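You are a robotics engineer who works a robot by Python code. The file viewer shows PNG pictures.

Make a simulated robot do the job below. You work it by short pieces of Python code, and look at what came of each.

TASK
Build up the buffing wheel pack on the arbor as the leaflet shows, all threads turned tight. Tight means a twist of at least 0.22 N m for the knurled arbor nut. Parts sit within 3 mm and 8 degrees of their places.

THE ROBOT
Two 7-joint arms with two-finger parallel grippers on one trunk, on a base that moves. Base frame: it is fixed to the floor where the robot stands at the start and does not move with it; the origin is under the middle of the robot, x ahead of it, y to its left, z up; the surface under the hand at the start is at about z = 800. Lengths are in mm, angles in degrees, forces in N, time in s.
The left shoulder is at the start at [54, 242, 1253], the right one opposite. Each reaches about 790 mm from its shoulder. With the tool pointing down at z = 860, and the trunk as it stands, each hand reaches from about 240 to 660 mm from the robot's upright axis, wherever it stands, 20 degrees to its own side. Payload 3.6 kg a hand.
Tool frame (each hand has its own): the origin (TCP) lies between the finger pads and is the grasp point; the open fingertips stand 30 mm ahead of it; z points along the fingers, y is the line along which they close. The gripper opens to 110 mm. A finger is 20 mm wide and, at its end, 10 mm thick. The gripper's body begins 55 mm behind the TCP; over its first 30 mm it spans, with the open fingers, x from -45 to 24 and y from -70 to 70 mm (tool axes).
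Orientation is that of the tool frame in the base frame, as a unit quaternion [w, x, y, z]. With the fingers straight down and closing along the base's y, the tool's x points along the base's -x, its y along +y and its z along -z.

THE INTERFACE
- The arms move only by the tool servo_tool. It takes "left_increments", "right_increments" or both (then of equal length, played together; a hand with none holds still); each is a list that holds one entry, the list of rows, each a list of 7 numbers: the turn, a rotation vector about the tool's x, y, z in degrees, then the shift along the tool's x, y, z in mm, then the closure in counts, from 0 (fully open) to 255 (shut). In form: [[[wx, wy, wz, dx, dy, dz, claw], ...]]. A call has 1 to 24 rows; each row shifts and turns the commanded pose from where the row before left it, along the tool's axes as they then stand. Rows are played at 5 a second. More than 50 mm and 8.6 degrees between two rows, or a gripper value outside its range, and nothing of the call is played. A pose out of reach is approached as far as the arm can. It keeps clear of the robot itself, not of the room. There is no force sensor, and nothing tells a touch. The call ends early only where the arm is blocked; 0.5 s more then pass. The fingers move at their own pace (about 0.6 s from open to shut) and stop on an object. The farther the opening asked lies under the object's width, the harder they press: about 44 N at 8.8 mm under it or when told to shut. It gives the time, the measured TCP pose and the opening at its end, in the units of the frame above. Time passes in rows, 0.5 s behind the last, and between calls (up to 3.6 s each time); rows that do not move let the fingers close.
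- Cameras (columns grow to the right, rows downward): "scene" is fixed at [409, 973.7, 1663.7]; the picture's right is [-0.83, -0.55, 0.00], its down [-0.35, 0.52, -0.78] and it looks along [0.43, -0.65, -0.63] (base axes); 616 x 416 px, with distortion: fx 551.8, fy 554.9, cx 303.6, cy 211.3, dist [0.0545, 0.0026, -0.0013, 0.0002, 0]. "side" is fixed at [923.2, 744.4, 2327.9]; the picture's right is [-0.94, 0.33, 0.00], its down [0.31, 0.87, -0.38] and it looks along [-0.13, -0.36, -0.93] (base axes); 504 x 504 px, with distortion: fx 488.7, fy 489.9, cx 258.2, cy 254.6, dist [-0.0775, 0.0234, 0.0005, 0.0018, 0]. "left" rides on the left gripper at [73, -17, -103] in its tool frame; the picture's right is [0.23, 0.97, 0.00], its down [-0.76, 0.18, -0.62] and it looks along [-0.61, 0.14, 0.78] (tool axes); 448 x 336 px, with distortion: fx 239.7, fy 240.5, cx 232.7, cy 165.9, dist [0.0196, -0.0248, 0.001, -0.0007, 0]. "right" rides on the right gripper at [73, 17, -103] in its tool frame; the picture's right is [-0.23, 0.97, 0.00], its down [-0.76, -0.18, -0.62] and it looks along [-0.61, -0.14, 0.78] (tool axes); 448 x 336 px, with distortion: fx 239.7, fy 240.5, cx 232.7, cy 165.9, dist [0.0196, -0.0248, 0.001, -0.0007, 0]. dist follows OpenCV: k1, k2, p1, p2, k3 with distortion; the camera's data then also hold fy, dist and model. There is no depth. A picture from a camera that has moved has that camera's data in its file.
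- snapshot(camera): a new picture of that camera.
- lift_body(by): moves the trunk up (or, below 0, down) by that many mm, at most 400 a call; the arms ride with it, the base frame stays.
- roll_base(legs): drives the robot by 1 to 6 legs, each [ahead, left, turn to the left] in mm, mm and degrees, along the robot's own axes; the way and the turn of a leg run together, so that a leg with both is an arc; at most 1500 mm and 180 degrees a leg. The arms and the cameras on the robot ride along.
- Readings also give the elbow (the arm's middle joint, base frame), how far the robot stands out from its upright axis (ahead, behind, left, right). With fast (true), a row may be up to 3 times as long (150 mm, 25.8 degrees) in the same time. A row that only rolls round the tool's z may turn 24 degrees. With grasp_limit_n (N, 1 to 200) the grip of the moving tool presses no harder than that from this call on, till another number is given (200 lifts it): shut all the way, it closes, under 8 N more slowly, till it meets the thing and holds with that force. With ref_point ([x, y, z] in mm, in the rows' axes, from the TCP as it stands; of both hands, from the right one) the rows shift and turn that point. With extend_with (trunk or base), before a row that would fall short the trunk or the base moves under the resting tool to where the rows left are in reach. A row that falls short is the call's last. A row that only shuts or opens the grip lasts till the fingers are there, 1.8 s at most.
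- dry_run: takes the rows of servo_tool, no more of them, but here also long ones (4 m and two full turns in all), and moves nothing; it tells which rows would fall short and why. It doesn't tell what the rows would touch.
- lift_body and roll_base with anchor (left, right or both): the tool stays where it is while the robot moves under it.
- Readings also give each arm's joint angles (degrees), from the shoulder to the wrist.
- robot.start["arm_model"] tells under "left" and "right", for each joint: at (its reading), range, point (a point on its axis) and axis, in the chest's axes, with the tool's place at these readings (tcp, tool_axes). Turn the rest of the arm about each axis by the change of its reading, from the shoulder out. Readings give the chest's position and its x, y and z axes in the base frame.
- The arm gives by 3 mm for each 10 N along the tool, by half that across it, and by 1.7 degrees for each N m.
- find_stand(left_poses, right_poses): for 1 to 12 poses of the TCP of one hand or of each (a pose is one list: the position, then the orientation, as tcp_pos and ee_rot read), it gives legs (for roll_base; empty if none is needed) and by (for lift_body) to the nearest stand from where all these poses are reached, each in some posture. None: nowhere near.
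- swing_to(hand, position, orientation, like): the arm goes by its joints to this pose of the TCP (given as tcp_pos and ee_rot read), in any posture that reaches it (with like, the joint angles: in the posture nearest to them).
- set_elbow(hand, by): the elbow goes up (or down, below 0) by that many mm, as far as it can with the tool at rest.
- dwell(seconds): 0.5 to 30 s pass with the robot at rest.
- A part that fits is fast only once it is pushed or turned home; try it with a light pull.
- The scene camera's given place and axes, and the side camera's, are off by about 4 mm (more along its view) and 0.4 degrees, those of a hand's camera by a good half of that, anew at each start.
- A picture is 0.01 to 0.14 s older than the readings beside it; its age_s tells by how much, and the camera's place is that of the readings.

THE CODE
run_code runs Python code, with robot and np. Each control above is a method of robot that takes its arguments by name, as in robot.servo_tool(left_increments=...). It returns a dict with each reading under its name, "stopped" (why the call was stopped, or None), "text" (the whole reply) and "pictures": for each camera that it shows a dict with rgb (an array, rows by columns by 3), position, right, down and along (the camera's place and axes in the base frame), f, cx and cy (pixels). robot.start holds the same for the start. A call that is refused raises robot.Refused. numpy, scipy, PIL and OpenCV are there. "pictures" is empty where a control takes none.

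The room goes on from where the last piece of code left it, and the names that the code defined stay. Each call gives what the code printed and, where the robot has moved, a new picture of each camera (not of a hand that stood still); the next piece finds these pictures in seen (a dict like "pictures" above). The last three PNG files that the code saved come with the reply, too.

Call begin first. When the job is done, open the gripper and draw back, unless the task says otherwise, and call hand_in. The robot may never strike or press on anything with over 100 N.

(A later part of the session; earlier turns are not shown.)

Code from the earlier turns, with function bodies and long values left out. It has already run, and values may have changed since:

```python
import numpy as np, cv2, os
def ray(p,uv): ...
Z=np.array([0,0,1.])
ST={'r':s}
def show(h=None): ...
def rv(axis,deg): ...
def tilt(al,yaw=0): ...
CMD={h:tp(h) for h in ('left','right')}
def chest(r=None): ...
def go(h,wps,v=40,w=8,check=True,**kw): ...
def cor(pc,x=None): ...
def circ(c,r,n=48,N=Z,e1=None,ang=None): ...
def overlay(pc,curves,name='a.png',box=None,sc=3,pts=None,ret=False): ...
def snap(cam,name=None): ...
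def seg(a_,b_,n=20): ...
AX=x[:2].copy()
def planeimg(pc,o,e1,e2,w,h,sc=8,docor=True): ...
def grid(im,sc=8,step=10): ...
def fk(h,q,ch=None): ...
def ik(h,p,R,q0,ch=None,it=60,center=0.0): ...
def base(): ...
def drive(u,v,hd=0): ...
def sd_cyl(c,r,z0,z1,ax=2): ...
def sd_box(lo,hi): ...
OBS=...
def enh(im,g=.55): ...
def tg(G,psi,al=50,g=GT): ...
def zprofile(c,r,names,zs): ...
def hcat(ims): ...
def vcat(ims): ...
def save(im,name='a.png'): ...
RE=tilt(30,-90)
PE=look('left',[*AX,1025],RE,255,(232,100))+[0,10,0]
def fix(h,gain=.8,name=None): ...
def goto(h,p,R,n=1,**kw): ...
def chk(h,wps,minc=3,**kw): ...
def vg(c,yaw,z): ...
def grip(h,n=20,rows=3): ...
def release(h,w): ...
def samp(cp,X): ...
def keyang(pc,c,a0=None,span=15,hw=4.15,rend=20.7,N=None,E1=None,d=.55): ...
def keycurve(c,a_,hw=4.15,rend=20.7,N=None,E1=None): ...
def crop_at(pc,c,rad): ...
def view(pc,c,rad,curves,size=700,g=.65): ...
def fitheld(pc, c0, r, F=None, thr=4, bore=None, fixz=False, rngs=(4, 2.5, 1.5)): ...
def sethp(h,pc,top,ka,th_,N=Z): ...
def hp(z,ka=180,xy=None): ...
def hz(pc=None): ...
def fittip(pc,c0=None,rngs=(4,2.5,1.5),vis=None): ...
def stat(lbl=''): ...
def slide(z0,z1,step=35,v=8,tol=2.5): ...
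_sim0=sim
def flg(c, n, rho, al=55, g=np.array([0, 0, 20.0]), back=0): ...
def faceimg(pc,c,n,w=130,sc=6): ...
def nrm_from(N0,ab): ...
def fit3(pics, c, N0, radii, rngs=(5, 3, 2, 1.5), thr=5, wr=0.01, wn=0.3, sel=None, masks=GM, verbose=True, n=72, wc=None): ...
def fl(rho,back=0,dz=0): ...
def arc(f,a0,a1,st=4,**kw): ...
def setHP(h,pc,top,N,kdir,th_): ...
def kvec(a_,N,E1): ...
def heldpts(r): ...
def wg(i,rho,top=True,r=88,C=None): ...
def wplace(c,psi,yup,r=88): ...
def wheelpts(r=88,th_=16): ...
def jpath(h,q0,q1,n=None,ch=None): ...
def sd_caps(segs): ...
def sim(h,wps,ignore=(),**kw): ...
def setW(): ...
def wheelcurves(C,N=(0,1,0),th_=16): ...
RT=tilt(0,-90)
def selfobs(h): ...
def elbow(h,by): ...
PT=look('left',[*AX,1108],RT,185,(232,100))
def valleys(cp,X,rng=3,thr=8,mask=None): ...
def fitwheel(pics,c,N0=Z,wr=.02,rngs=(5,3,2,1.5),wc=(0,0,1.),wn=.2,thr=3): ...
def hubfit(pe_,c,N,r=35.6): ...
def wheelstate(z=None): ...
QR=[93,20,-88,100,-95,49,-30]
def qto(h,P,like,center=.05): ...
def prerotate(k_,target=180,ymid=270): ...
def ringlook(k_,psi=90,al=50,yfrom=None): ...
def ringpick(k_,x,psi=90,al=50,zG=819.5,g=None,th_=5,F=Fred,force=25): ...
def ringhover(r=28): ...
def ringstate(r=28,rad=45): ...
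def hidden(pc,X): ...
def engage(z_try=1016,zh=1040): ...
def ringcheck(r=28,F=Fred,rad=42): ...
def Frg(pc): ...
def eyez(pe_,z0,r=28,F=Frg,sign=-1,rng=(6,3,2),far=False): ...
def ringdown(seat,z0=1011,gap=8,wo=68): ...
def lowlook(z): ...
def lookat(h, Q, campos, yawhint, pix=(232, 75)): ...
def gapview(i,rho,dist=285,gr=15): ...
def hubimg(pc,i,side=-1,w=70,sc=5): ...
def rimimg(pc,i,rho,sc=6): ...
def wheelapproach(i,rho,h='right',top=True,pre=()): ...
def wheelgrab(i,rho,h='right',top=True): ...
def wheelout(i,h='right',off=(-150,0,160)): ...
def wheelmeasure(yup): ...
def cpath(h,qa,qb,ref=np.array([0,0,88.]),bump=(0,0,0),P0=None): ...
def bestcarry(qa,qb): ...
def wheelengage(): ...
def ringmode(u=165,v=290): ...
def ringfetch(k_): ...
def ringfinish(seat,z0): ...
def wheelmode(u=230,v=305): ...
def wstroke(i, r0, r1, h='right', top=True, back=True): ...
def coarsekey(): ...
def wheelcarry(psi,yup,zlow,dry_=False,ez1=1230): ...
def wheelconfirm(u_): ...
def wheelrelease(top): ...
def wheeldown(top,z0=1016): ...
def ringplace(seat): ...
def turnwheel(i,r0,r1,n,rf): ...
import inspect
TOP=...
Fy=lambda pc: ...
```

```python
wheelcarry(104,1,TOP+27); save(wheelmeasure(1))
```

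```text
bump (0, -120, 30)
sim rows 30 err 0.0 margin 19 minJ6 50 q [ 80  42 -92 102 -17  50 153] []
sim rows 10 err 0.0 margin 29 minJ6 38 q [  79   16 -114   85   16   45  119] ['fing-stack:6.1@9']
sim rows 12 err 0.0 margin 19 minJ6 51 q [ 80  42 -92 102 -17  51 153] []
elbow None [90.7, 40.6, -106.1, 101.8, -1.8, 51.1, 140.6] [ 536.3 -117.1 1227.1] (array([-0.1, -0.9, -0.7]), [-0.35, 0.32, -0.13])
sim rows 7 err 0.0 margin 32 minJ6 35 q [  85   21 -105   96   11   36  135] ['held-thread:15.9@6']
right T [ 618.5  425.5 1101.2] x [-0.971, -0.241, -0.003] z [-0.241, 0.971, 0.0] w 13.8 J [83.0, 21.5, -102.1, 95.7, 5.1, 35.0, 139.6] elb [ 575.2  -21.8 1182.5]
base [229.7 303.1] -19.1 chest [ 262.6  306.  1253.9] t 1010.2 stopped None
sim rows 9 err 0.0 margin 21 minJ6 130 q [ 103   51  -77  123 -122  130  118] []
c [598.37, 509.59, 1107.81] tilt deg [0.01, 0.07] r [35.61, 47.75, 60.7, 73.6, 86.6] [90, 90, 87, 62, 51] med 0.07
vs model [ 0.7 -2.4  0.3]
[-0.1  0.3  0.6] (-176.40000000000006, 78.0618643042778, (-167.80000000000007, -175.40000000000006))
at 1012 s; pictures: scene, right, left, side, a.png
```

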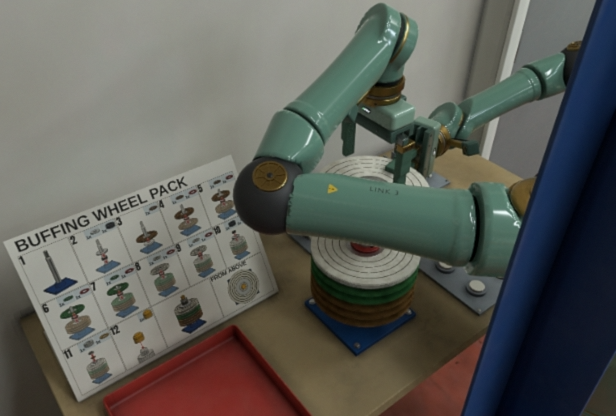

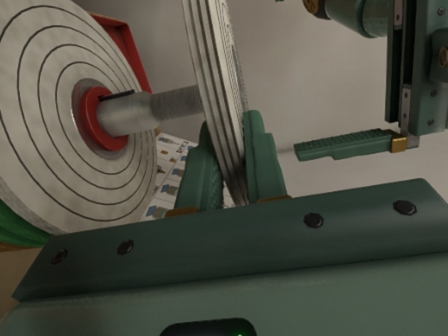

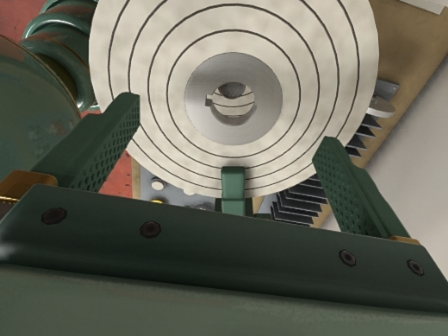

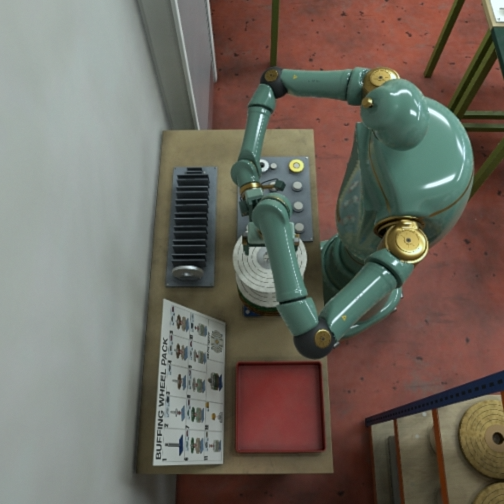

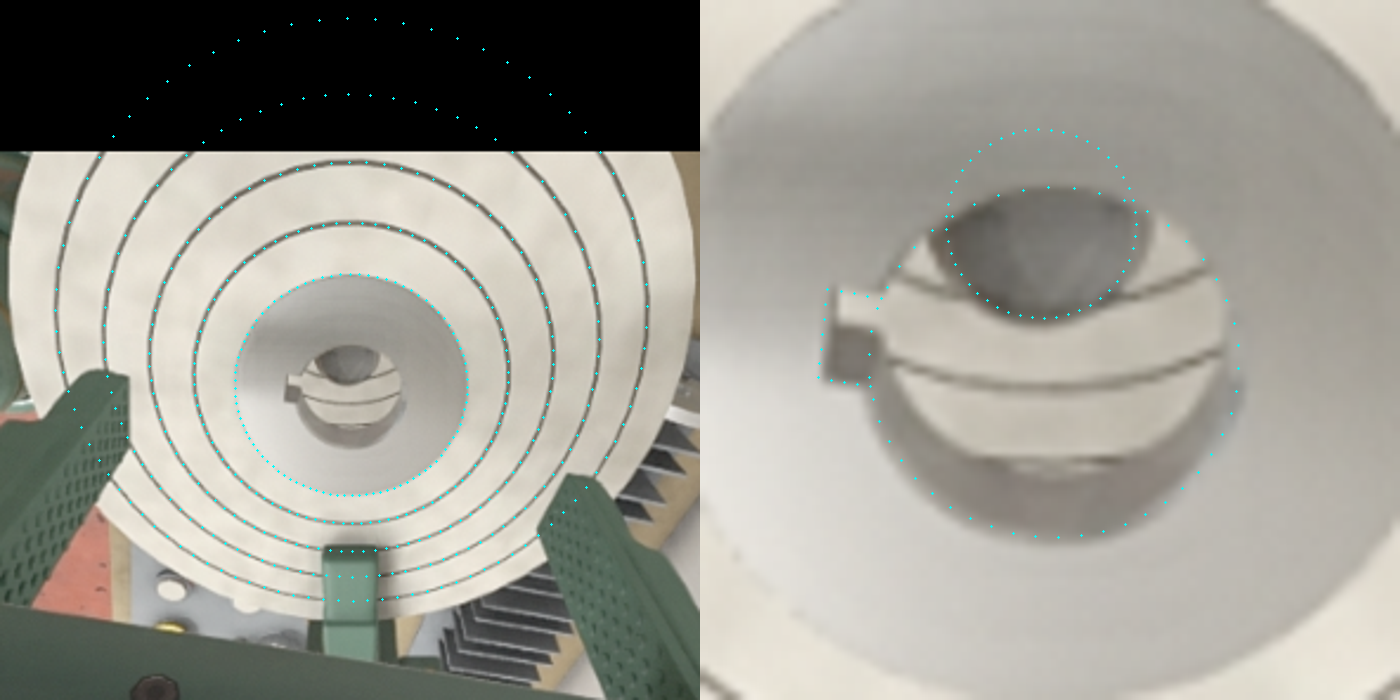

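```python
u_,im=wheelengage(); save(im)
if u_<1019 and wheelconfirm(u_):
    c=wheeldown(TOP,1013.5); TOP+=20; print(c,TOP)
```

```text
1040 cmd [ 596.4  511.9 1040. ] meas-cmd [-0.3 -0.4 -0.7] rot [0.26, 0.03, 0.2] w 13.8
1023 cmd [ 596.4  511.9 1023. ] meas-cmd [-0.9 -0.3  0.4] rot [0.27, 0.08, 0.11] w 13.8
1016 cmd [ 596.4  511.9 1016. ] meas-cmd [ 0.2 -0.3  0.8] rot [0.17, -0.01, 0.19] w 13.8
c [596.29, 511.74, 1031.66] tilt deg [0.01, -0.27] r [35.81, 47.75, 60.7, 73.6, 86.6] [90, 90, 71, 64, 61] med 0.06
lag 0.4 underside 1017.3
 cmd [ 596.4  511.9 1013.5] meas-cmd [-0.5 -0.6  0.2] rot [0.26, 0.06, 0.16] w 13.8
c [596.17, 511.7, 1028.99] tilt deg [0.07, -0.28] r [35.84, 47.75, 60.7, 73.6, 86.6] [90, 90, 74, 64, 61] med 0.07
moved 2.7 underside 1014.6
sim rows 1 err 0.0 margin 42 minJ6 35 q [  71   20 -102   90    4   35  130] ['fing-stack:5.9@0']
1006 cmd [ 596.4  511.9 1006.5] meas-cmd [-0.2 -0.9  0.1] rot [0.28, 0.02, 0.22] w 13.8
1005 cmd [ 596.4  511.9 1004.7] meas-cmd [-0.5  0.1 -0.1] rot [0.26, 0.06, 0.22] w 13.8
open 20.0 (array([ 0.3, -0.6, -1.4]), [-0.51, -0.0, 0.25])
(array([-0.5, -0.5,  0.2]), [0.13, 0.08, 0.17])
sim rows 4 err 0.0 margin 36 minJ6 36 q [  86   34 -104  104    8   36  136] ['fing-stack:17.0@0']
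c [596.33, 511.0, 1003.5] tilt deg [0.2, 0.28] r [36.16, 48.17, 61.18, 74.25, 87.27] [83, 90, 73, 66, 63, 76, 81, 79, 79, 67] med 0.15
[ 596.3  511.  1003.5] 1005.2
at 1025 s; pictures: scene, right, side, a.png
```

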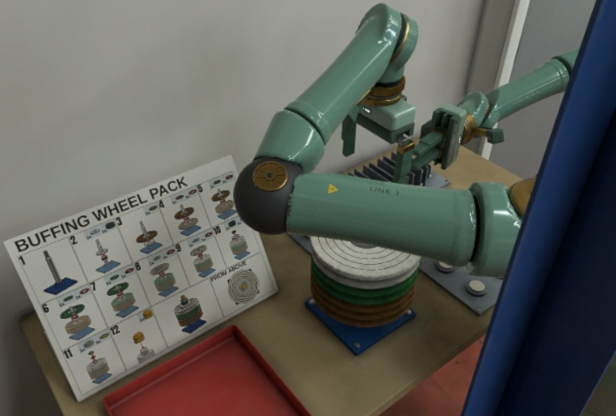

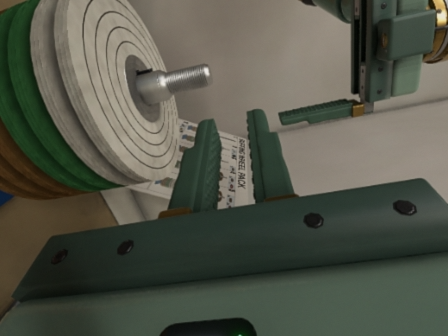

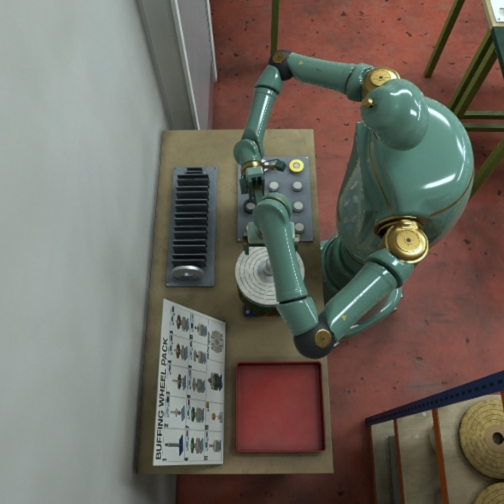

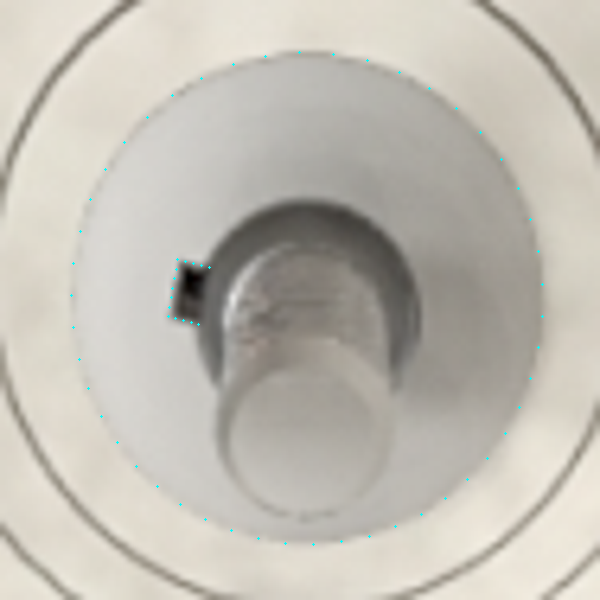

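```python
show('right'); show('left'); print(chest())
```

```text
right T [ 623.2  358.6 1102.2] x [-0.983, -0.182, -0.001] z [-0.182, 0.983, 0.003] w 18.7 J [84.4, 33.9, -102.9, 104.4, 5.6, 35.6, 138.0] elb [ 553.9  -81.9 1189.6]
base [229.7 303.1] -19.1 chest [ 264.7  307.8 1248.7] t 1025.5 stopped None
left T [ 597.6  510.9 1174.4] x [-0.003, 1.0, -0.004] z [-0.001, -0.004, -1.0] w 110.1 J [97.1, 49.1, -68.2, 123.1, -129.1, 138.7, 113.5] elb [ 505.8  762.9 1264.7]
base [229.7 303.1] -19.1 chest [ 264.7  307.8 1248.7] t 1025.5 stopped None
(array([ 264.7,  307.8, 1248.7]), array([[ 1. , -0. ,  0.1],
       [ 0. ,  1. ,  0. ],
       [-0.1, -0. ,  1. ]]))
at 1025 s; pictures: none, as the robot has not moved
```

```python
print(ST['r']['text'][-900:])
cF=np.array([858,465,858.5]); nF=[0,-1,0]
c0,C=chest(); b0=base()
def chat(u,v,hd=0):
    Rr=rv(Z,hd-0); return (np.r_[u,v,0]+Rr@(c0-np.r_[b0[:2],0]),Rr@C)
for bv in (305,350,400,450,500):
  for al in (55,65):
    out=[]
    for rho in (0,10,20):
        P=flg(cF,nF,rho,al); q,e,el=ik('right',*P,[93,0,-100,60,-95,60,-30],chat(232,bv),it=40,center=.05); q,e,el=ik('right',*P,q,chat(232,bv))
        out.append(f'{rho}: e{e:.0f} {np.round(q).astype(int).tolist()}')
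    print(bv,al,*out)
```

```text
clock: 1025.5
left_tcp_pos: [732.9, 284.7, 1174.4]
left_ee_rot: [0.001, 0.815, 0.58, -0.002]
left_width: 110.1
left_joint angles: [97.1, 49.1, -68.2, 123.1, -129.1, 138.7, 113.5]
left_elbow: [729.5, 552.9, 1264.7]
right_tcp_pos: [706.7, 132.5, 1102.2]
right_ee_rot: [0.055, 0.054, 0.704, 0.706]
right_width: 18.7
right_joint angles: [84.4, 33.9, -102.9, 104.4, 5.6, 35.6, 138.0]
right_elbow: [495.7, -260.4, 1189.6]
right joints allow a turn about the tool's z of: [80.0, -360.0]
trunk travel left (down, up): [-363.0, 400.0]
robot x, y, heading: [317.0, 210.1, -19.1]
stands out: [490.0, 301.0, 530.0, 459.0]
chest position: [351.5, 203.0, 1248.7]
chest axes: [[0.9405, -0.3256, -0.0971], [0.3271, 0.945, -0.0001], [0.0918, -0.0317, 0.9953]]
305 55 0: e68 [73, -23, -95, 2, -71, 67, 80] 10: e53 [71, -23, -89, 2, -79, 57, 80] 20: e39 [69, -14, -90, 22, -90, 42, 96]
305 65 0: e71 [76, -23, -105, 5, -72, 69, 90] 10: e65 [76, -14, -104, 22, -84, 54, 106] 20: e55 [74, -16, -105, 22, -92, 45, 112]
350 55 0: e50 [74, -20, -96, 2, -69, 69, 77] 10: e32 [73, -11, -92, 22, -80, 53, 89] 20: e5 [71, -14, -86, 16, -87, 45, 86]
350 65 0: e56 [79, -13, -107, 22, -73, 64, 97] 10: e34 [74, -23, -101, 2, -80, 61, 87] 20: e7 [73, -22, -96, 8, -90, 48, 94]
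400 55 0: e33 [75, -14, -99, 5, -67, 71, 74] 10: e10 [73, -15, -91, 5, -75, 61, 72] 20: e0 [71, -1, -89, 36, -90, 43, 95]
400 65 0: e40 [80, -7, -108, 26, -71, 64, 94] 10: e14 [77, -10, -102, 22, -83, 57, 95] 20: e0 [74, -3, -94, 37, -105, 48, 111]
450 55 0: e23 [77, -2, -100, 22, -67, 67, 79] 10: e0 [73, 0, -88, 25, -83, 59, 81] 20: e0 [72, 9, -90, 46, -90, 43, 96]
450 65 0: e24 [77, -14, -108, 2, -71, 77, 75] 10: e0 [76, -3, -92, 27, -94, 61, 93] 20: e0 [75, 7, -94, 48, -107, 47, 113]
500 55 0: e17 [78, 6, -102, 29, -65, 66, 78] 10: e0 [73, 9, -88, 35, -83, 59, 81] 20: e0 [71, 17, -89, 51, -89, 44, 92]
500 65 0: e13 [77, -10, -108, 2, -71, 79, 70] 10: e0 [76, 8, -93, 39, -94, 60, 95] 20: e0 [74, 15, -93, 55, -106, 47, 111]
at 1025 s; pictures: none, as the robot has not moved
```

```python
OBS['stack']=sd_cyl(AX,100,871,TOP); OBS.pop('ring',None)
wl=[(PT+[0,40,40],RT),(PE+[0,-20,130],RE)]; chk('left',wl); go('left',wl)
p,R=CMD['right']; w0=[(np.array([p[0],300,1100]),R)]; chk('right',w0); go('right',w0)
Pn=tg([640,190,1090],90); qn=qto('right',Pn,QR); wps=cpath('right',ST['r']['right_joint angles'],qn,ref=np.zeros(3))
chk('right',wps,minc=10); go('right',wps,w=8); show('right'); show('left')
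for h in ('left','right'):
    p,R,P,A=fk(h,ST['r'][h+'_joint angles'])
    for dv in (0,75,150):
        X=np.vstack([seg(P[1],P[3],8),seg(P[3],P[5],8),seg(P[5],p+R[:,2]*30,8)])+[0,dv,0]
        print(h,dv,sorted([(round(float(f(X).min()-70)),k) for k,f in OBS.items() if k not in('other','torso')])[:4])
```

```text
sim rows 7 err 0.0 margin 22 minJ6 119 q [100  72 -61 113 -94 119 101] []
sim rows 3 err 0.0 margin 35 minJ6 38 q [  87   42 -107  107    3   43  135] []
sim rows 42 err 0.0 margin 26 minJ6 44 q [ 77  61 -72 118 -83  65 -60] []
right T [ 639.5  173.9 1105.3] x [0.002, 0.64, 0.768] z [-0.003, 0.768, -0.64] w 18.7 J [81.0, 61.6, -76.1, 118.7, -80.7, 63.1, -60.4] elb [ 457.4 -193.9 1211.7]
base [229.7 303.1] -19.1 chest [ 265.2  306.4 1247.9] t 1037.4 stopped None
left T [ 591.   588.5 1253. ] x [0.0, 0.866, -0.5] z [0.001, -0.5, -0.866] w 110.1 J [88.5, 70.1, -46.8, 113.8, -99.7, 125.2, 100.9] elb [ 410.3  837.1 1251. ]
base [229.7 303.1] -19.1 chest [ 265.2  306.4 1247.9] t 1037.4 stopped None
left 0 [(85, 'thread'), (129, 'shaft'), (145, 'key'), (152, 'stack')]
left 75 [(123, 'thread'), (149, 'post'), (155, 'stack'), (158, 'shaft')]
left 150 [(118, 'post'), (178, 'stack'), (178, 'thread'), (205, 'shaft')]
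right 0 [(163, 'stack'), (188, 'c'), (189, 'b2'), (208, 'plate')]
right 75 [(96, 'stack'), (163, 'thread'), (165, 'shaft'), (180, 'key')]
right 150 [(38, 'stack'), (90, 'thread'), (94, 'shaft'), (110, 'key')]
at 1037 s; pictures: scene, right, left, side
```

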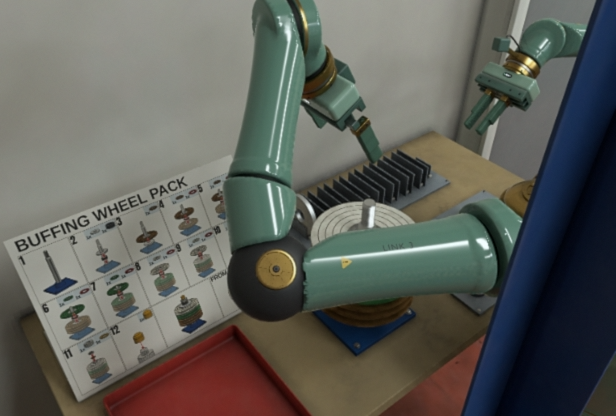

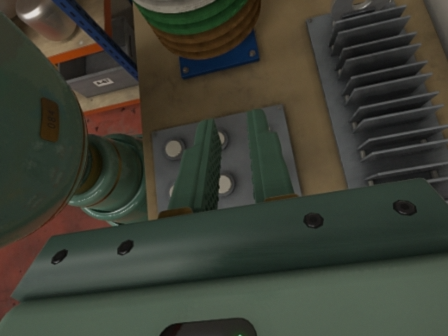

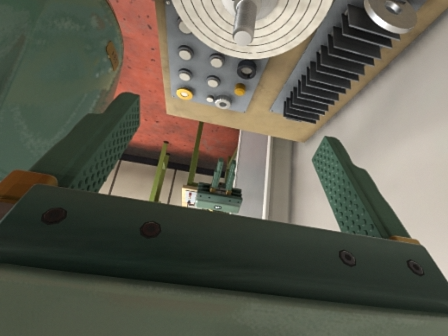

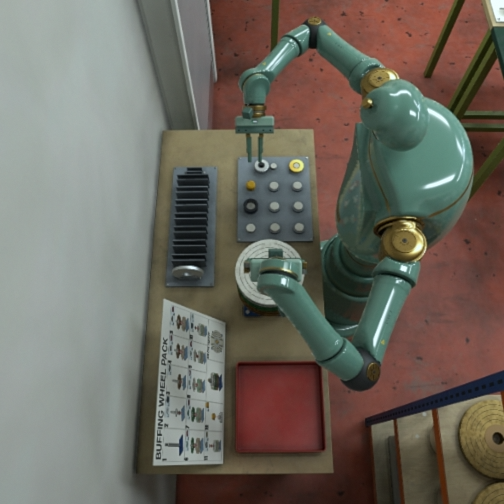

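```python
drive(230,455); show('right'); show('left')
OBS['F0']=sd_cyl([858,858.5],50,460,470,ax=1)
Pv=flg(cF,nF,20,55,back=75); qv=qto('right',Pv,[72,9,-90,46,-90,43,96]); print(qv)
wps=cpath('right',ST['r']['right_joint angles'],qv,ref=np.zeros(3),bump=(20,-20,30)); wps[-1]=wps[-1]+(0,)
o=sim('right',wps,lim=60)
o2=sim('right',[flg(cF,nF,20,55),flg(cF,nF,12,55)],start=Pv,q0=qv,w=110,lim=40)
```

```text
base [226.9 457.5   0.2] None
right T [ 639.1  324.  1105.8] x [0.004, 0.642, 0.766] z [-0.002, 0.766, -0.642] w 18.7 J [81.0, 61.6, -76.1, 118.6, -80.6, 63.2, -60.4] elb [ 454.8  -46.2 1211.6]
base [226.9 457.5] -19.1 chest [ 264.5  458.2 1248.9] t 1039.2 stopped None
left T [ 592.6  738.8 1252.2] x [0.002, 0.865, -0.501] z [0.002, -0.501, -0.865] w 110.1 J [88.5, 70.0, -46.8, 113.8, -99.7, 125.2, 100.9] elb [ 411.9  984.9 1250.9]
base [226.9 457.5] -19.1 chest [ 264.5  458.2 1248.9] t 1039.2 stopped None
[ 77.9  23.6 -92.2  68.5 -96.   44.7 108.7]
sim rows 24 err 0.0 margin 28 minJ6 48 q [  75   24  -87   68 -101   48  108] ['fing-F0:39.0@23']
sim rows 4 err 0.0 margin 25 minJ6 44 q [ 73   2 -87  29 -85  56  83] ['fing-F0:5.0@2', 'fing-rackplate:14.2@2', 'fing-table:19.2@2', 'body-F0:31.2@2']
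at 1039 s; pictures: scene, right, left, side
```

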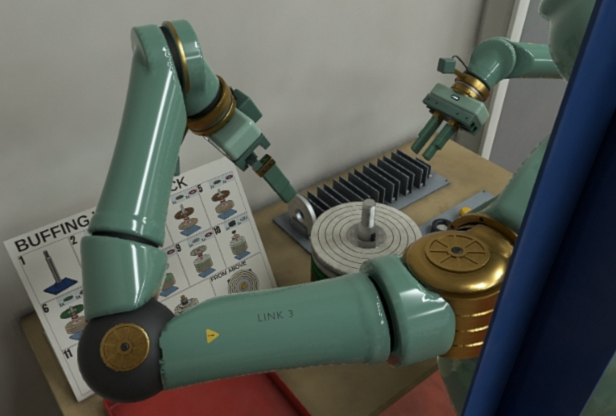

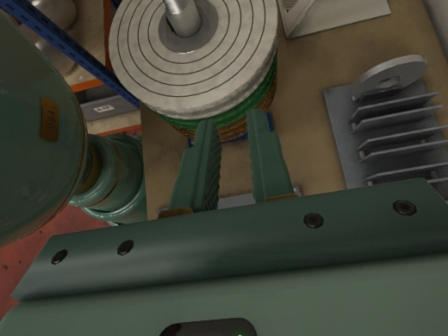

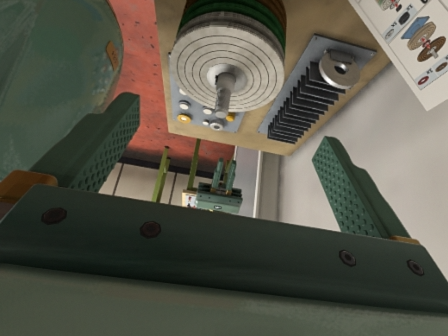

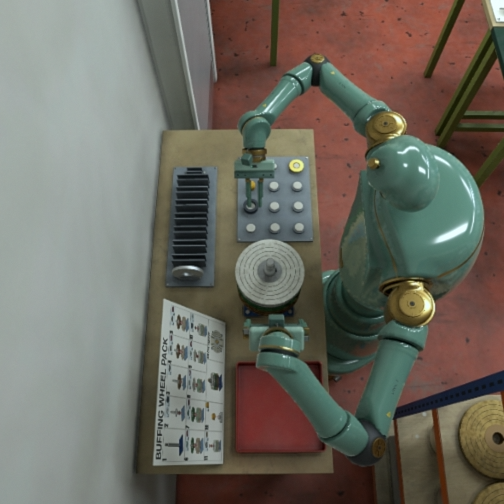

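```python
pc0=snap('right'); pl0=snap('left')
Pv=flg(cF,nF,20,55,back=130); qv=qto('right',Pv,[72,9,-90,46,-90,43,96])
wps=cpath('right',ST['r']['right_joint angles'],qv,ref=np.zeros(3),bump=(20,-20,30)); wps[-1]=wps[-1]+(0,)
chk('right',wps,lim=60,minc=20); go('right',wps); goto('right',*Pv); pc1=snap('right'); show('right')
def big(pc,s=3,g=.65): return cv2.resize(enh(pc['rgb'],g),None,fx=s,fy=s,interpolation=cv2.INTER_CUBIC)
save(big(pc1)); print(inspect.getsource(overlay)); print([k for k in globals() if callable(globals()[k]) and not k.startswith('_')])
```

```text
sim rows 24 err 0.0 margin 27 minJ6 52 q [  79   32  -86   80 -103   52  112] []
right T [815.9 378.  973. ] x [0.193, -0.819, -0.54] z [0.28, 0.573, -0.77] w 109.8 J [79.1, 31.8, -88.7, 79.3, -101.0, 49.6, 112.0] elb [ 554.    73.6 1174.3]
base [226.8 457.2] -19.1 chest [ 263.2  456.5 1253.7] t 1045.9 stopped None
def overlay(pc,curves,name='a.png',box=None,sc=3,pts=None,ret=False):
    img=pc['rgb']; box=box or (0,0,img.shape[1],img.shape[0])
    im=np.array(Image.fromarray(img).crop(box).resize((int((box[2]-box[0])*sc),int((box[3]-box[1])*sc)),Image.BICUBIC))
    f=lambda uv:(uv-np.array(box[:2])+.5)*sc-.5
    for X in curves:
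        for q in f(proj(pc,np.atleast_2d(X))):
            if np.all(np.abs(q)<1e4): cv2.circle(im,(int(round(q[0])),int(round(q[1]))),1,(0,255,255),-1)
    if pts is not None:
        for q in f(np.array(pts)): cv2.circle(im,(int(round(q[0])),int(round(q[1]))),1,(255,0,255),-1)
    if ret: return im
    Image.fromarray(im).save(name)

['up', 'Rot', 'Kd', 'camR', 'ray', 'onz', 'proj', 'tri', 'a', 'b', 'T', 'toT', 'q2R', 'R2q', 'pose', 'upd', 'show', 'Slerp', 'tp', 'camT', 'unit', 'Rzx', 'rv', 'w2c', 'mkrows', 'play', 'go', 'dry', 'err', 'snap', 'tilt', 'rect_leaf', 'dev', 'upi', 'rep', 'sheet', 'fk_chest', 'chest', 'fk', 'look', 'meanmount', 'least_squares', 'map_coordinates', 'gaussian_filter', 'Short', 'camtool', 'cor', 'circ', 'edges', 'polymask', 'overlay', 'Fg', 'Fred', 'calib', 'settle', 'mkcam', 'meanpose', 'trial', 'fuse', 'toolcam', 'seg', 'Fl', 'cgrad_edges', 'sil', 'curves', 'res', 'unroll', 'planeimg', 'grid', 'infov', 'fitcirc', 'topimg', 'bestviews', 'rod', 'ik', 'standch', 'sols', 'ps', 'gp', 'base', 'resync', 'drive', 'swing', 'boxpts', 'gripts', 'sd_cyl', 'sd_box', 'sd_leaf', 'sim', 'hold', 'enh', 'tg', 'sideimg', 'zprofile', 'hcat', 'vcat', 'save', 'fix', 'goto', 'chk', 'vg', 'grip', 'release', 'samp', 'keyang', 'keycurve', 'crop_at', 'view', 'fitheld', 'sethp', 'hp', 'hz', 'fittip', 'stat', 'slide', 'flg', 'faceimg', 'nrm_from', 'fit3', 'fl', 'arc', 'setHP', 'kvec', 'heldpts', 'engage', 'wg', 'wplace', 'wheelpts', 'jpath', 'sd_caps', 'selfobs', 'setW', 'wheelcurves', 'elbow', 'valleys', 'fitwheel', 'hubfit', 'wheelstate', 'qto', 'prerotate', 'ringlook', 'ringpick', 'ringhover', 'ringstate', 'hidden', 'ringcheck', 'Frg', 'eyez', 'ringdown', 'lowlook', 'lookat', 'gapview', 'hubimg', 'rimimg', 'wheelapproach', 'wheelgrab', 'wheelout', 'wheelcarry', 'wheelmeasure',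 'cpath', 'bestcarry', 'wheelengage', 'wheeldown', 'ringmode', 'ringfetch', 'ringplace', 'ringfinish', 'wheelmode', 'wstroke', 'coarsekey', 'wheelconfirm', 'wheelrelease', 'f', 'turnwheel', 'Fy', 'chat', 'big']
at 1046 s; pictures: scene, right, side, a.png
```

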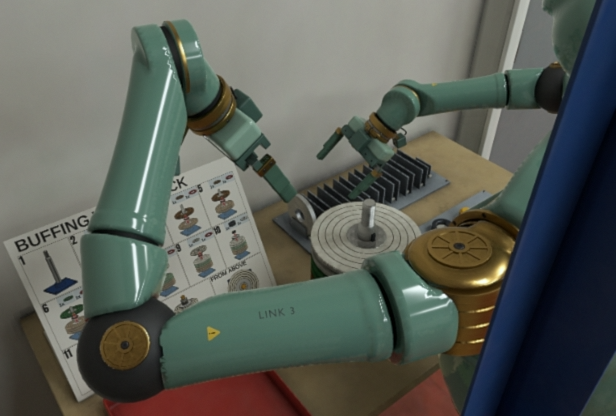

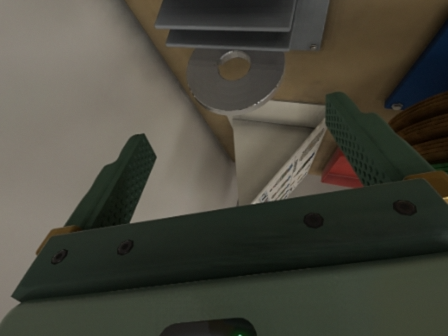

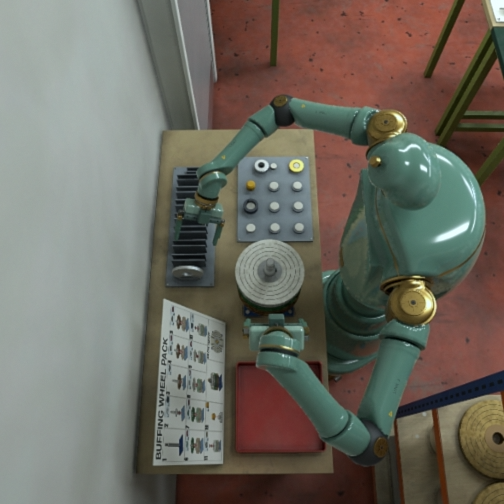

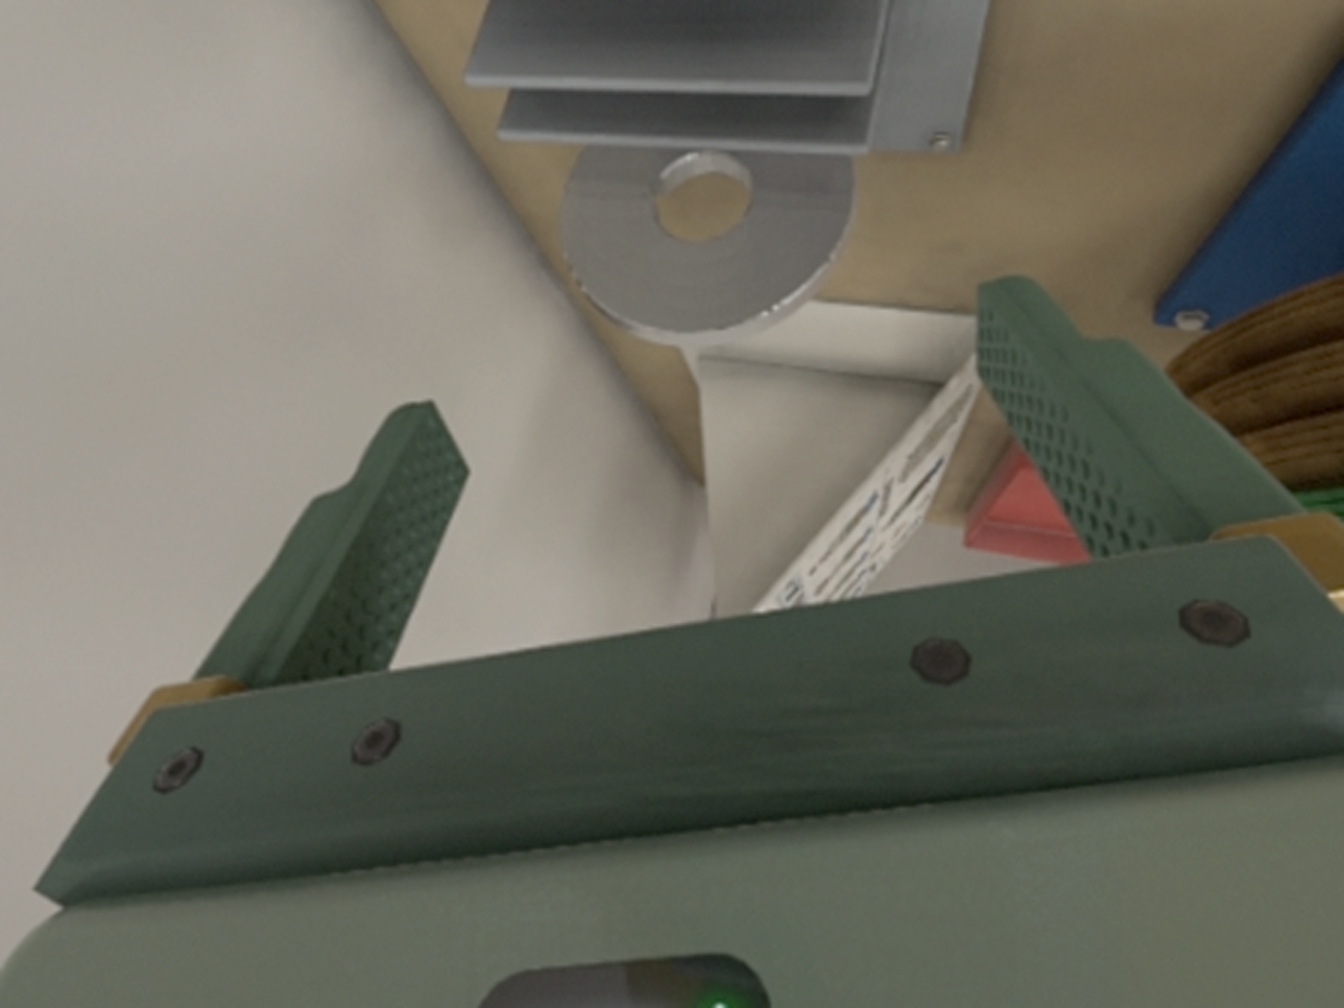

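```python
cp=cor(pc1)
def onv(cp,uv,v):
    d=ray(cp,*uv) if ray.__code__.co_argcount==3 else ray(cp,uv); d=np.array(d[-1] if isinstance(d,tuple) else d); return cp['position']+d*(v-cp['position'][1])/d[1]
for uv,v in (((500,135),422),((868,150),422),((466,78),401.5),((868,92),401.5)):
    print(np.round(onv(cp,(np.array(uv)+.5)/3-.5,v),1))
cf,Nf,rf=fit3([pc1],[858,460,858.5],nF,[(50,1,0),(16.6,-1,0)],wr=3,sel=lambda pc,X,i:X[:,2]>850)
save(hcat([view(pc1,cf,65,[circ(cf,50,72,Nf),circ(cf,16.6,48,Nf)],700),view(pl0,cF,65,[circ(cf-Nf*10,50,72,Nf),circ(cf-Nf*10,16.6,48,Nf)],700)]))
```

```text
[910.1 422.  868.9]
[802.  422.  868.8]
[910.2 401.5 868.7]
[802.5 401.5 870.2]
c [857.02, 459.32, 857.53] N [-0.006, -1.0, 0.01] r [50.04, 16.43] [5, 26] med 0.2
at 1046 s; pictures: a.png
```

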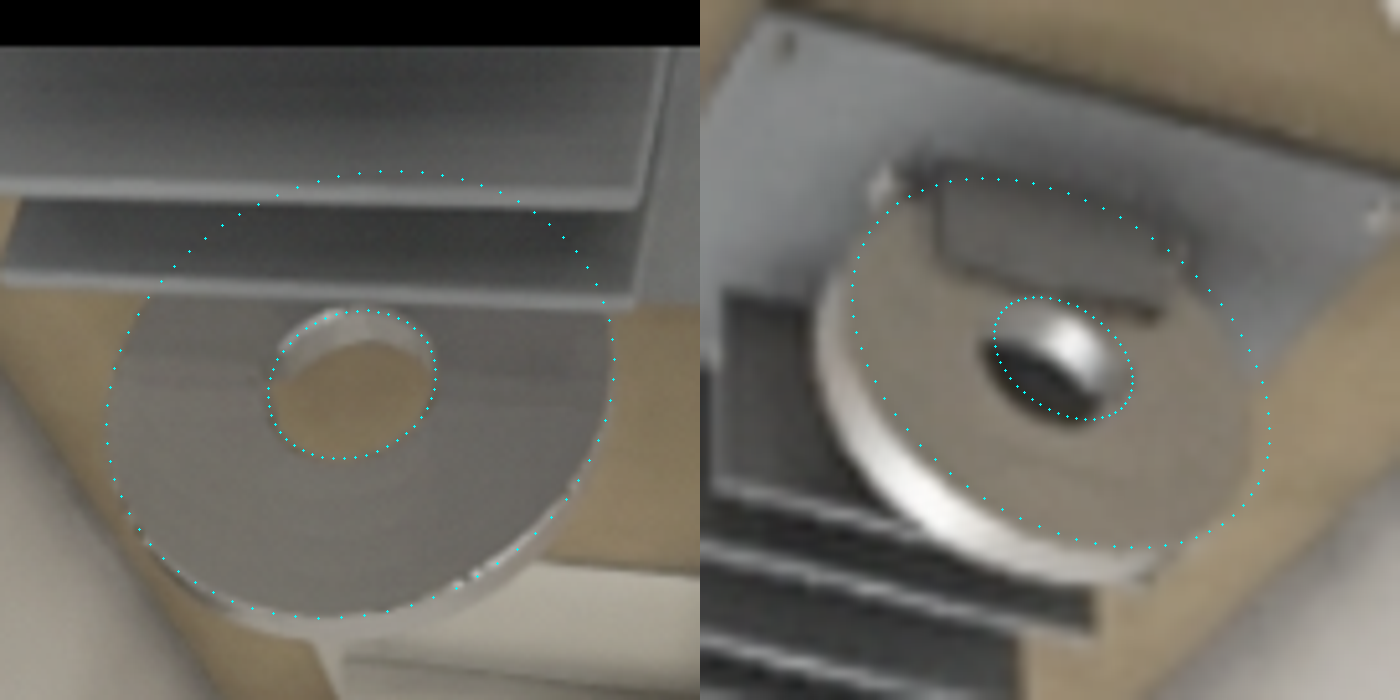

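```python
OBS['slots']=sd_box([801,100,808],[913,424,871]); FC=np.array([857.3,464,858.]); OBS['F0']=sd_cyl(FC[[0,2]],50,459,469,ax=1)
FP=[pc1]
for P_ in (flg(FC+[0,0,10],nF,22,42,back=75),flg(FC,nF,18,55,back=60)):
    chk('right',[P_],minc=10,lim=40); go('right',[P_]); goto('right',*P_); FP.append(snap('right'))
cf,Nf,rf=fit3(FP,[857,459,858],nF,[(50,1,0),(16.6,-1,0)],wr=3,sel=lambda pc,X,i:X[:,2]>850)
save(hcat([grid(enh(planeimg(pc,cf,[1,0,0],Z,120,120,5),.6),5) for pc in FP])); show('right')
```

```text
sim rows 3 err 0.0 margin 48 minJ6 46 q [ 67  25 -77  62 -81  47  80] ['fing-slots:12.8@2']
sim rows 2 err 0.0 margin 42 minJ6 46 q [ 75  19 -89  61 -95  48 103] ['fing-slots:8.3@1', 'fing-F0:27.0@1']
Traceback (most recent call last):
  File "code128", line 4, in <module>
    chk('right',[P_],minc=10,lim=40); go('right',[P_]); goto('right',*P_); FP.append(snap('right'))
    ~~~^^^^^^^^^^^^^^^^^^^^^^^^^^^^^
  File "code37", line 12, in chk
    if o['clear'] and o['clear'][0][0]<minc: raise Short('clearance %s'%(o['clear'][:3],))
                                             ^^^^^^^^^^^^^^^^^^^^^^^^^^^^^^^^^^^^^^^^^^^^^
Short: clearance [(8.3, ('fing', 'slots'), 1), (27.0, ('fing', 'F0'), 1)]
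at 1048 s; pictures: scene, right, side
```

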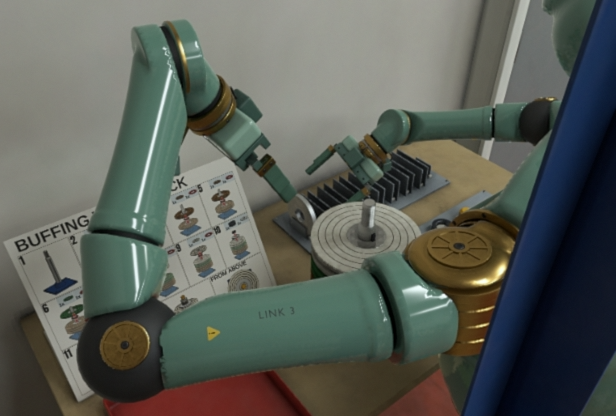

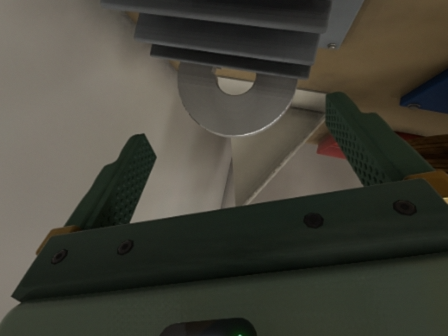

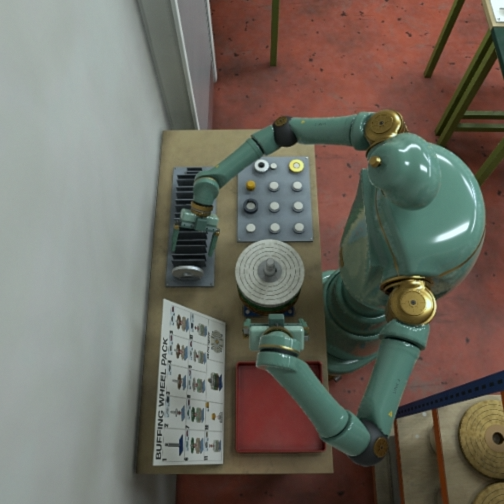

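```python
cf,Nf,rf=fit3(FP,[857,459,858],nF,[(50,1,0),(16.6,-1,0)],wr=3,sel=lambda pc,X,i:X[:,2]>856)
save(hcat([grid(enh(planeimg(pc,cf,[1,0,0],Z,120,120,5),.6),5) for pc in FP]))
for al in (55,60,64):
    for rho in (12,16,20):
        P0=flg(FC,nF,rho,al,back=70); print(al,rho,end=' ')
        try: q0=qto('right',P0,[75,19,-89,61,-95,48,103]); sim('right',[flg(FC,nF,rho,al)],start=P0,q0=q0,w=110)
        except AssertionError as e: print('no',e)
```

```text
c [855.16, 454.8, 860.05] N [0.041, -0.997, 0.065] r [49.89, 16.5] [6, 24, 17, 29] med 0.18
55 12 sim rows 3 err 0.0 margin 23 minJ6 56 q [ 71   0 -84  26 -86  57  80] ['fing-F0:5.0@2', 'fing-slots:9.2@1', 'fing-rackplate:21.9@2', 'body-slots:22.1@2']
55 16 sim rows 3 err 0.0 margin 28 minJ6 50 q [ 70   5 -85  36 -89  51  87] ['fing-F0:5.0@2', 'fing-slots:8.1@2', 'fing-rackplate:17.7@2', 'body-slots:18.9@2', 'fing-table:22.7@2']
55 20 sim rows 3 err 0.0 margin 31 minJ6 45 q [ 70   8 -86  43 -92  45  93] ['fing-F0:5.0@2', 'fing-slots:8.1@1', 'fing-rackplate:13.7@2', 'body-slots:16.2@2', 'fing-table:18.7@2']
60 12 sim rows 3 err 0.0 margin 23 minJ6 57 q [ 73   0 -88  28 -91  57  88] ['fing-F0:5.0@2', 'fing-slots:12.7@0', 'fing-rackplate:22.1@2']
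60 16 sim rows 3 err 0.0 margin 27 minJ6 51 q [ 72   4 -89  38 -95  51  96] ['fing-F0:5.0@2', 'fing-slots:11.6@1', 'fing-rackplate:18.0@2', 'body-slots:22.7@2', 'fing-table:23.0@2']
60 20 sim rows 3 err 0.0 margin 30 minJ6 45 q [ 72   7 -90  45 -99  45 103] ['fing-F0:5.0@2', 'fing-slots:11.1@0', 'fing-rackplate:13.9@2', 'fing-table:18.9@2', 'body-slots:19.9@2']
64 12 sim rows 3 err 0.0 margin 22 minJ6 58 q [ 74  -1 -91  29 -95  58  93] ['fing-F0:5.0@2', 'fing-slots:15.5@2', 'fing-rackplate:22.4@2']
64 16 sim rows 3 err 0.0 margin 26 minJ6 52 q [ 74   3 -92  39 -99  52 102] ['fing-F0:5.0@2', 'fing-slots:14.4@1', 'fing-rackplate:18.2@2', 'fing-table:23.2@2']
64 20 sim rows 3 err 0.0 margin 29 minJ6 46 q [  74    6  -93   46 -104   46  109] ['fing-F0:5.0@2', 'fing-slots:13.8@2', 'fing-rackplate:14.2@2', 'fing-table:19.2@2', 'body-slots:22.7@2']
at 1048 s; pictures: a.png
```

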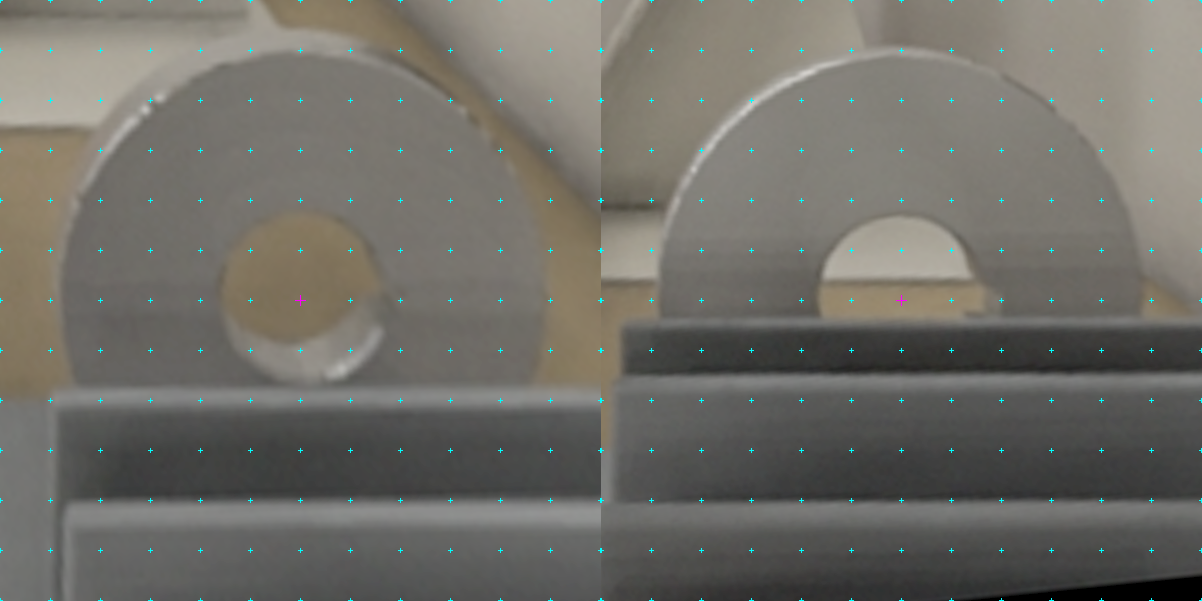

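```python
P_=flg(FC+[0,45,25],nF,22,85,back=70); chk('right',[flg(FC+[0,0,20],nF,22,65,back=90),P_],minc=8,lim=40); go('right',[flg(FC+[0,0,20],nF,22,65,back=90),P_]); goto('right',*P_); FP.append(snap('right')); print(cor(FP[-1])['position'])
cf,Nf,rf=fit3(FP,[857,459,858],nF,[(50,1,0),(16.5,-1,0)],wr=3,wn=30,wc=(0,0,5),sel=lambda pc,X,i:X[:,2]>860)
save(hcat([view(pc,cf+[0,0,15],62,[circ(cf,50,72,Nf),circ(cf-10*Nf,50,72,Nf),circ(cf,16.5,48,Nf)],600) for pc in FP]))
```

```text
sim rows 7 err 0.0 margin 20 minJ6 44 q [  91   -3 -107   58 -123   70  138] ['fing-slots:25.6@0', 'body-stack:38.1@6']
[ 772.2  420.9 1050.4]
c [855.86, 458.53, 858.78] N [0.0, -1.0, -0.0] r [50.01, 16.59] [2, 22, 13, 28, 0, 18] med 0.29
at 1051 s; pictures: scene, right, side, a.png
```

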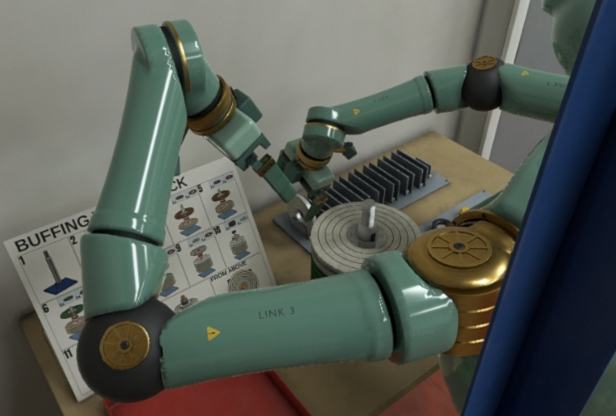

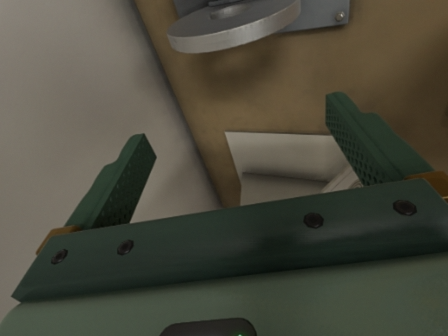

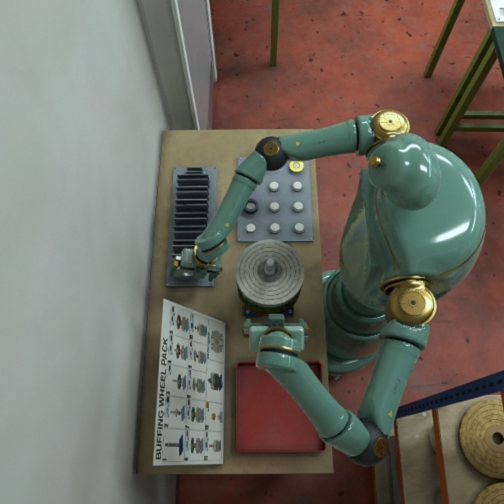

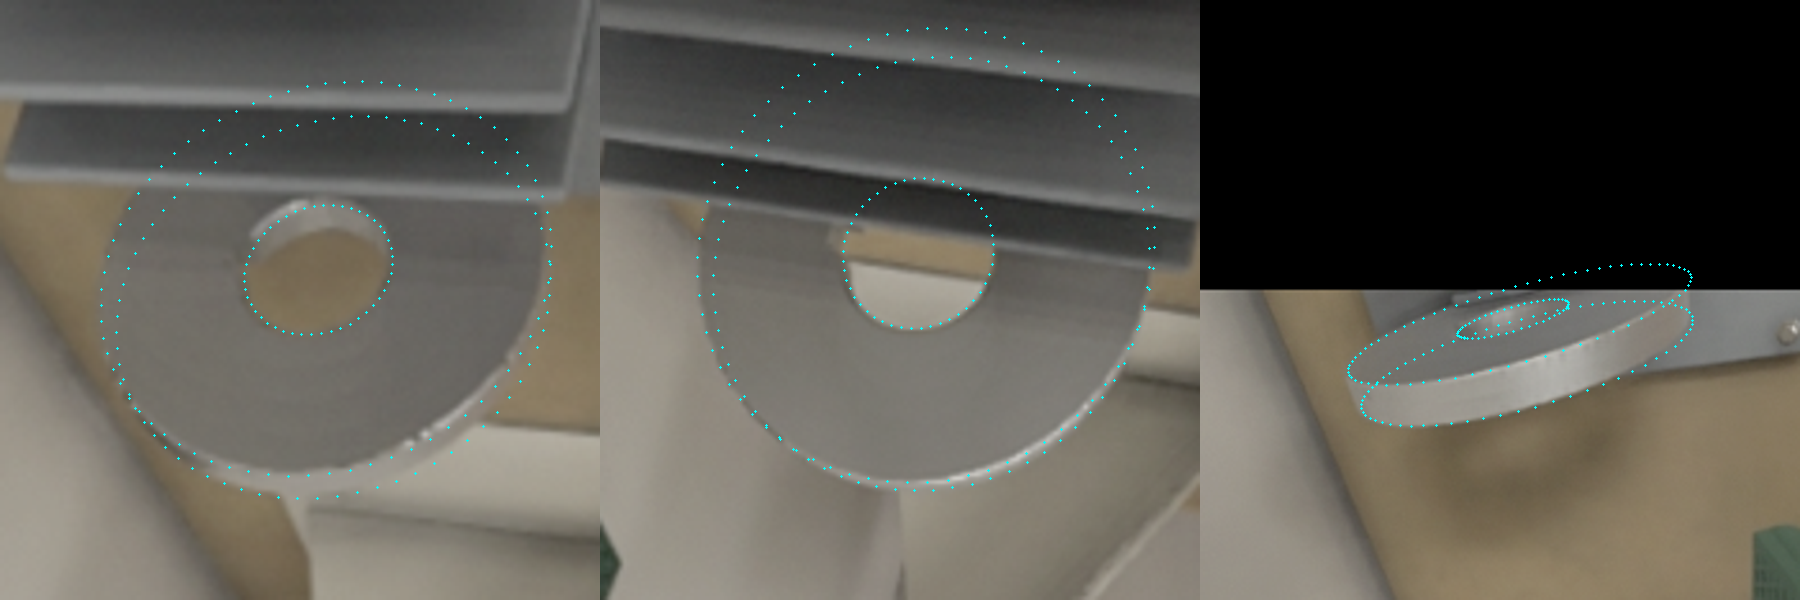

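```python
FC=np.array([856.3,463.5,858.3]); OBS['F0']=sd_cyl(FC[[0,2]],50,458.5,468.5,ax=1); gF=np.array([-3,0,23.])
fq=lambda back=0,rho=14,dz=0:flg(FC+[0,0,dz],nF,rho,60,g=gF,back=back)
o=sim('right',[flg(FC+[0,0,20],nF,22,65,back=90),fq(70),fq(0),fq(0,dz=70)],w=110)
for bu,bv in ((227,457),(215,330),(190,305),(160,300)):
  for psi in (105,112,118):
    ch=chat(bu,bv); P0=tg([*AX,1110],psi,60,g=gF); P1=tg([*AX,1016],psi,60,g=gF)
    q,e,el=ik('right',*P0,QR,ch,it=40,center=.05); print(bu,bv,psi,round(e),end=' ')
    _sim0('right',[P1],start=P0,q0=q,ch=ch,w=100,ignore=('other','torso'))
```

```text
sim rows 12 err 0.0 margin 27 minJ6 53 q [ 80  10 -91  51 -97  58 105] ['fing-F0:0.9@9', 'fing-slots:9.5@8', 'fing-rackplate:21.4@8']
227 457 105 0 sim rows 4 err 0.0 margin 32 minJ6 49 q [ 72  35 -84 108 -80  49 -65] ['fing-stack:1.2@3', 'body-stack:13.4@3']
227 457 112 0 sim rows 4 err 0.0 margin 37 minJ6 57 q [ 73  32 -83 103 -76  57 -77] ['fing-stack:1.2@3', 'body-stack:13.4@3']
227 457 118 0 sim rows 4 err 0.0 margin 42 minJ6 65 q [ 73  29 -83  98 -73  65 -86] ['fing-stack:1.2@3', 'body-stack:13.4@3']
215 330 105 0 sim rows 4 err 0.0 margin 35 minJ6 45 q [ 75  12 -87  91 -84  45 -57] ['fing-stack:1.2@3', 'body-stack:13.4@3']
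215 330 112 0 sim rows 4 err 0.0 margin 32 minJ6 54 q [ 75   9 -85  85 -78  54 -71] ['fing-stack:1.2@3', 'body-stack:13.4@3']
215 330 118 0 sim rows 4 err 0.0 margin 30 minJ6 62 q [ 75   7 -85  79 -75  62 -82] ['fing-stack:1.2@3', 'body-stack:13.4@3']
190 305 105 0 sim rows 4 err 0.0 margin 29 minJ6 48 q [ 75   6 -85  81 -81  48 -63] ['fing-stack:1.2@3', 'body-stack:13.4@3']
190 305 112 0 sim rows 4 err 0.0 margin 26 minJ6 57 q [ 75   3 -84  73 -76  57 -78] ['fing-stack:1.2@3', 'body-stack:13.4@3']
190 305 118 0 sim rows 4 err 0.0 margin 23 minJ6 66 q [ 76   0 -84  66 -73  66 -89] ['fing-stack:1.2@3', 'body-stack:13.4@3']
160 300 105 0 sim rows 4 err 0.0 margin 26 minJ6 53 q [ 75   3 -84  71 -77  53 -72] ['fing-stack:1.2@3', 'body-stack:13.4@3']
160 300 112 0 sim rows 4 err 0.0 margin 22 minJ6 63 q [ 76  -1 -83  63 -73  63 -86] ['fing-stack:1.2@3', 'body-stack:13.4@3']
160 300 118 0 sim rows 4 err 0.0 margin 18 minJ6 73 q [ 78  -5 -83  54 -71  73 -98] ['fing-stack:1.2@3', 'body-stack:13.4@3']
at 1051 s; pictures: none, as the robot has not moved
```

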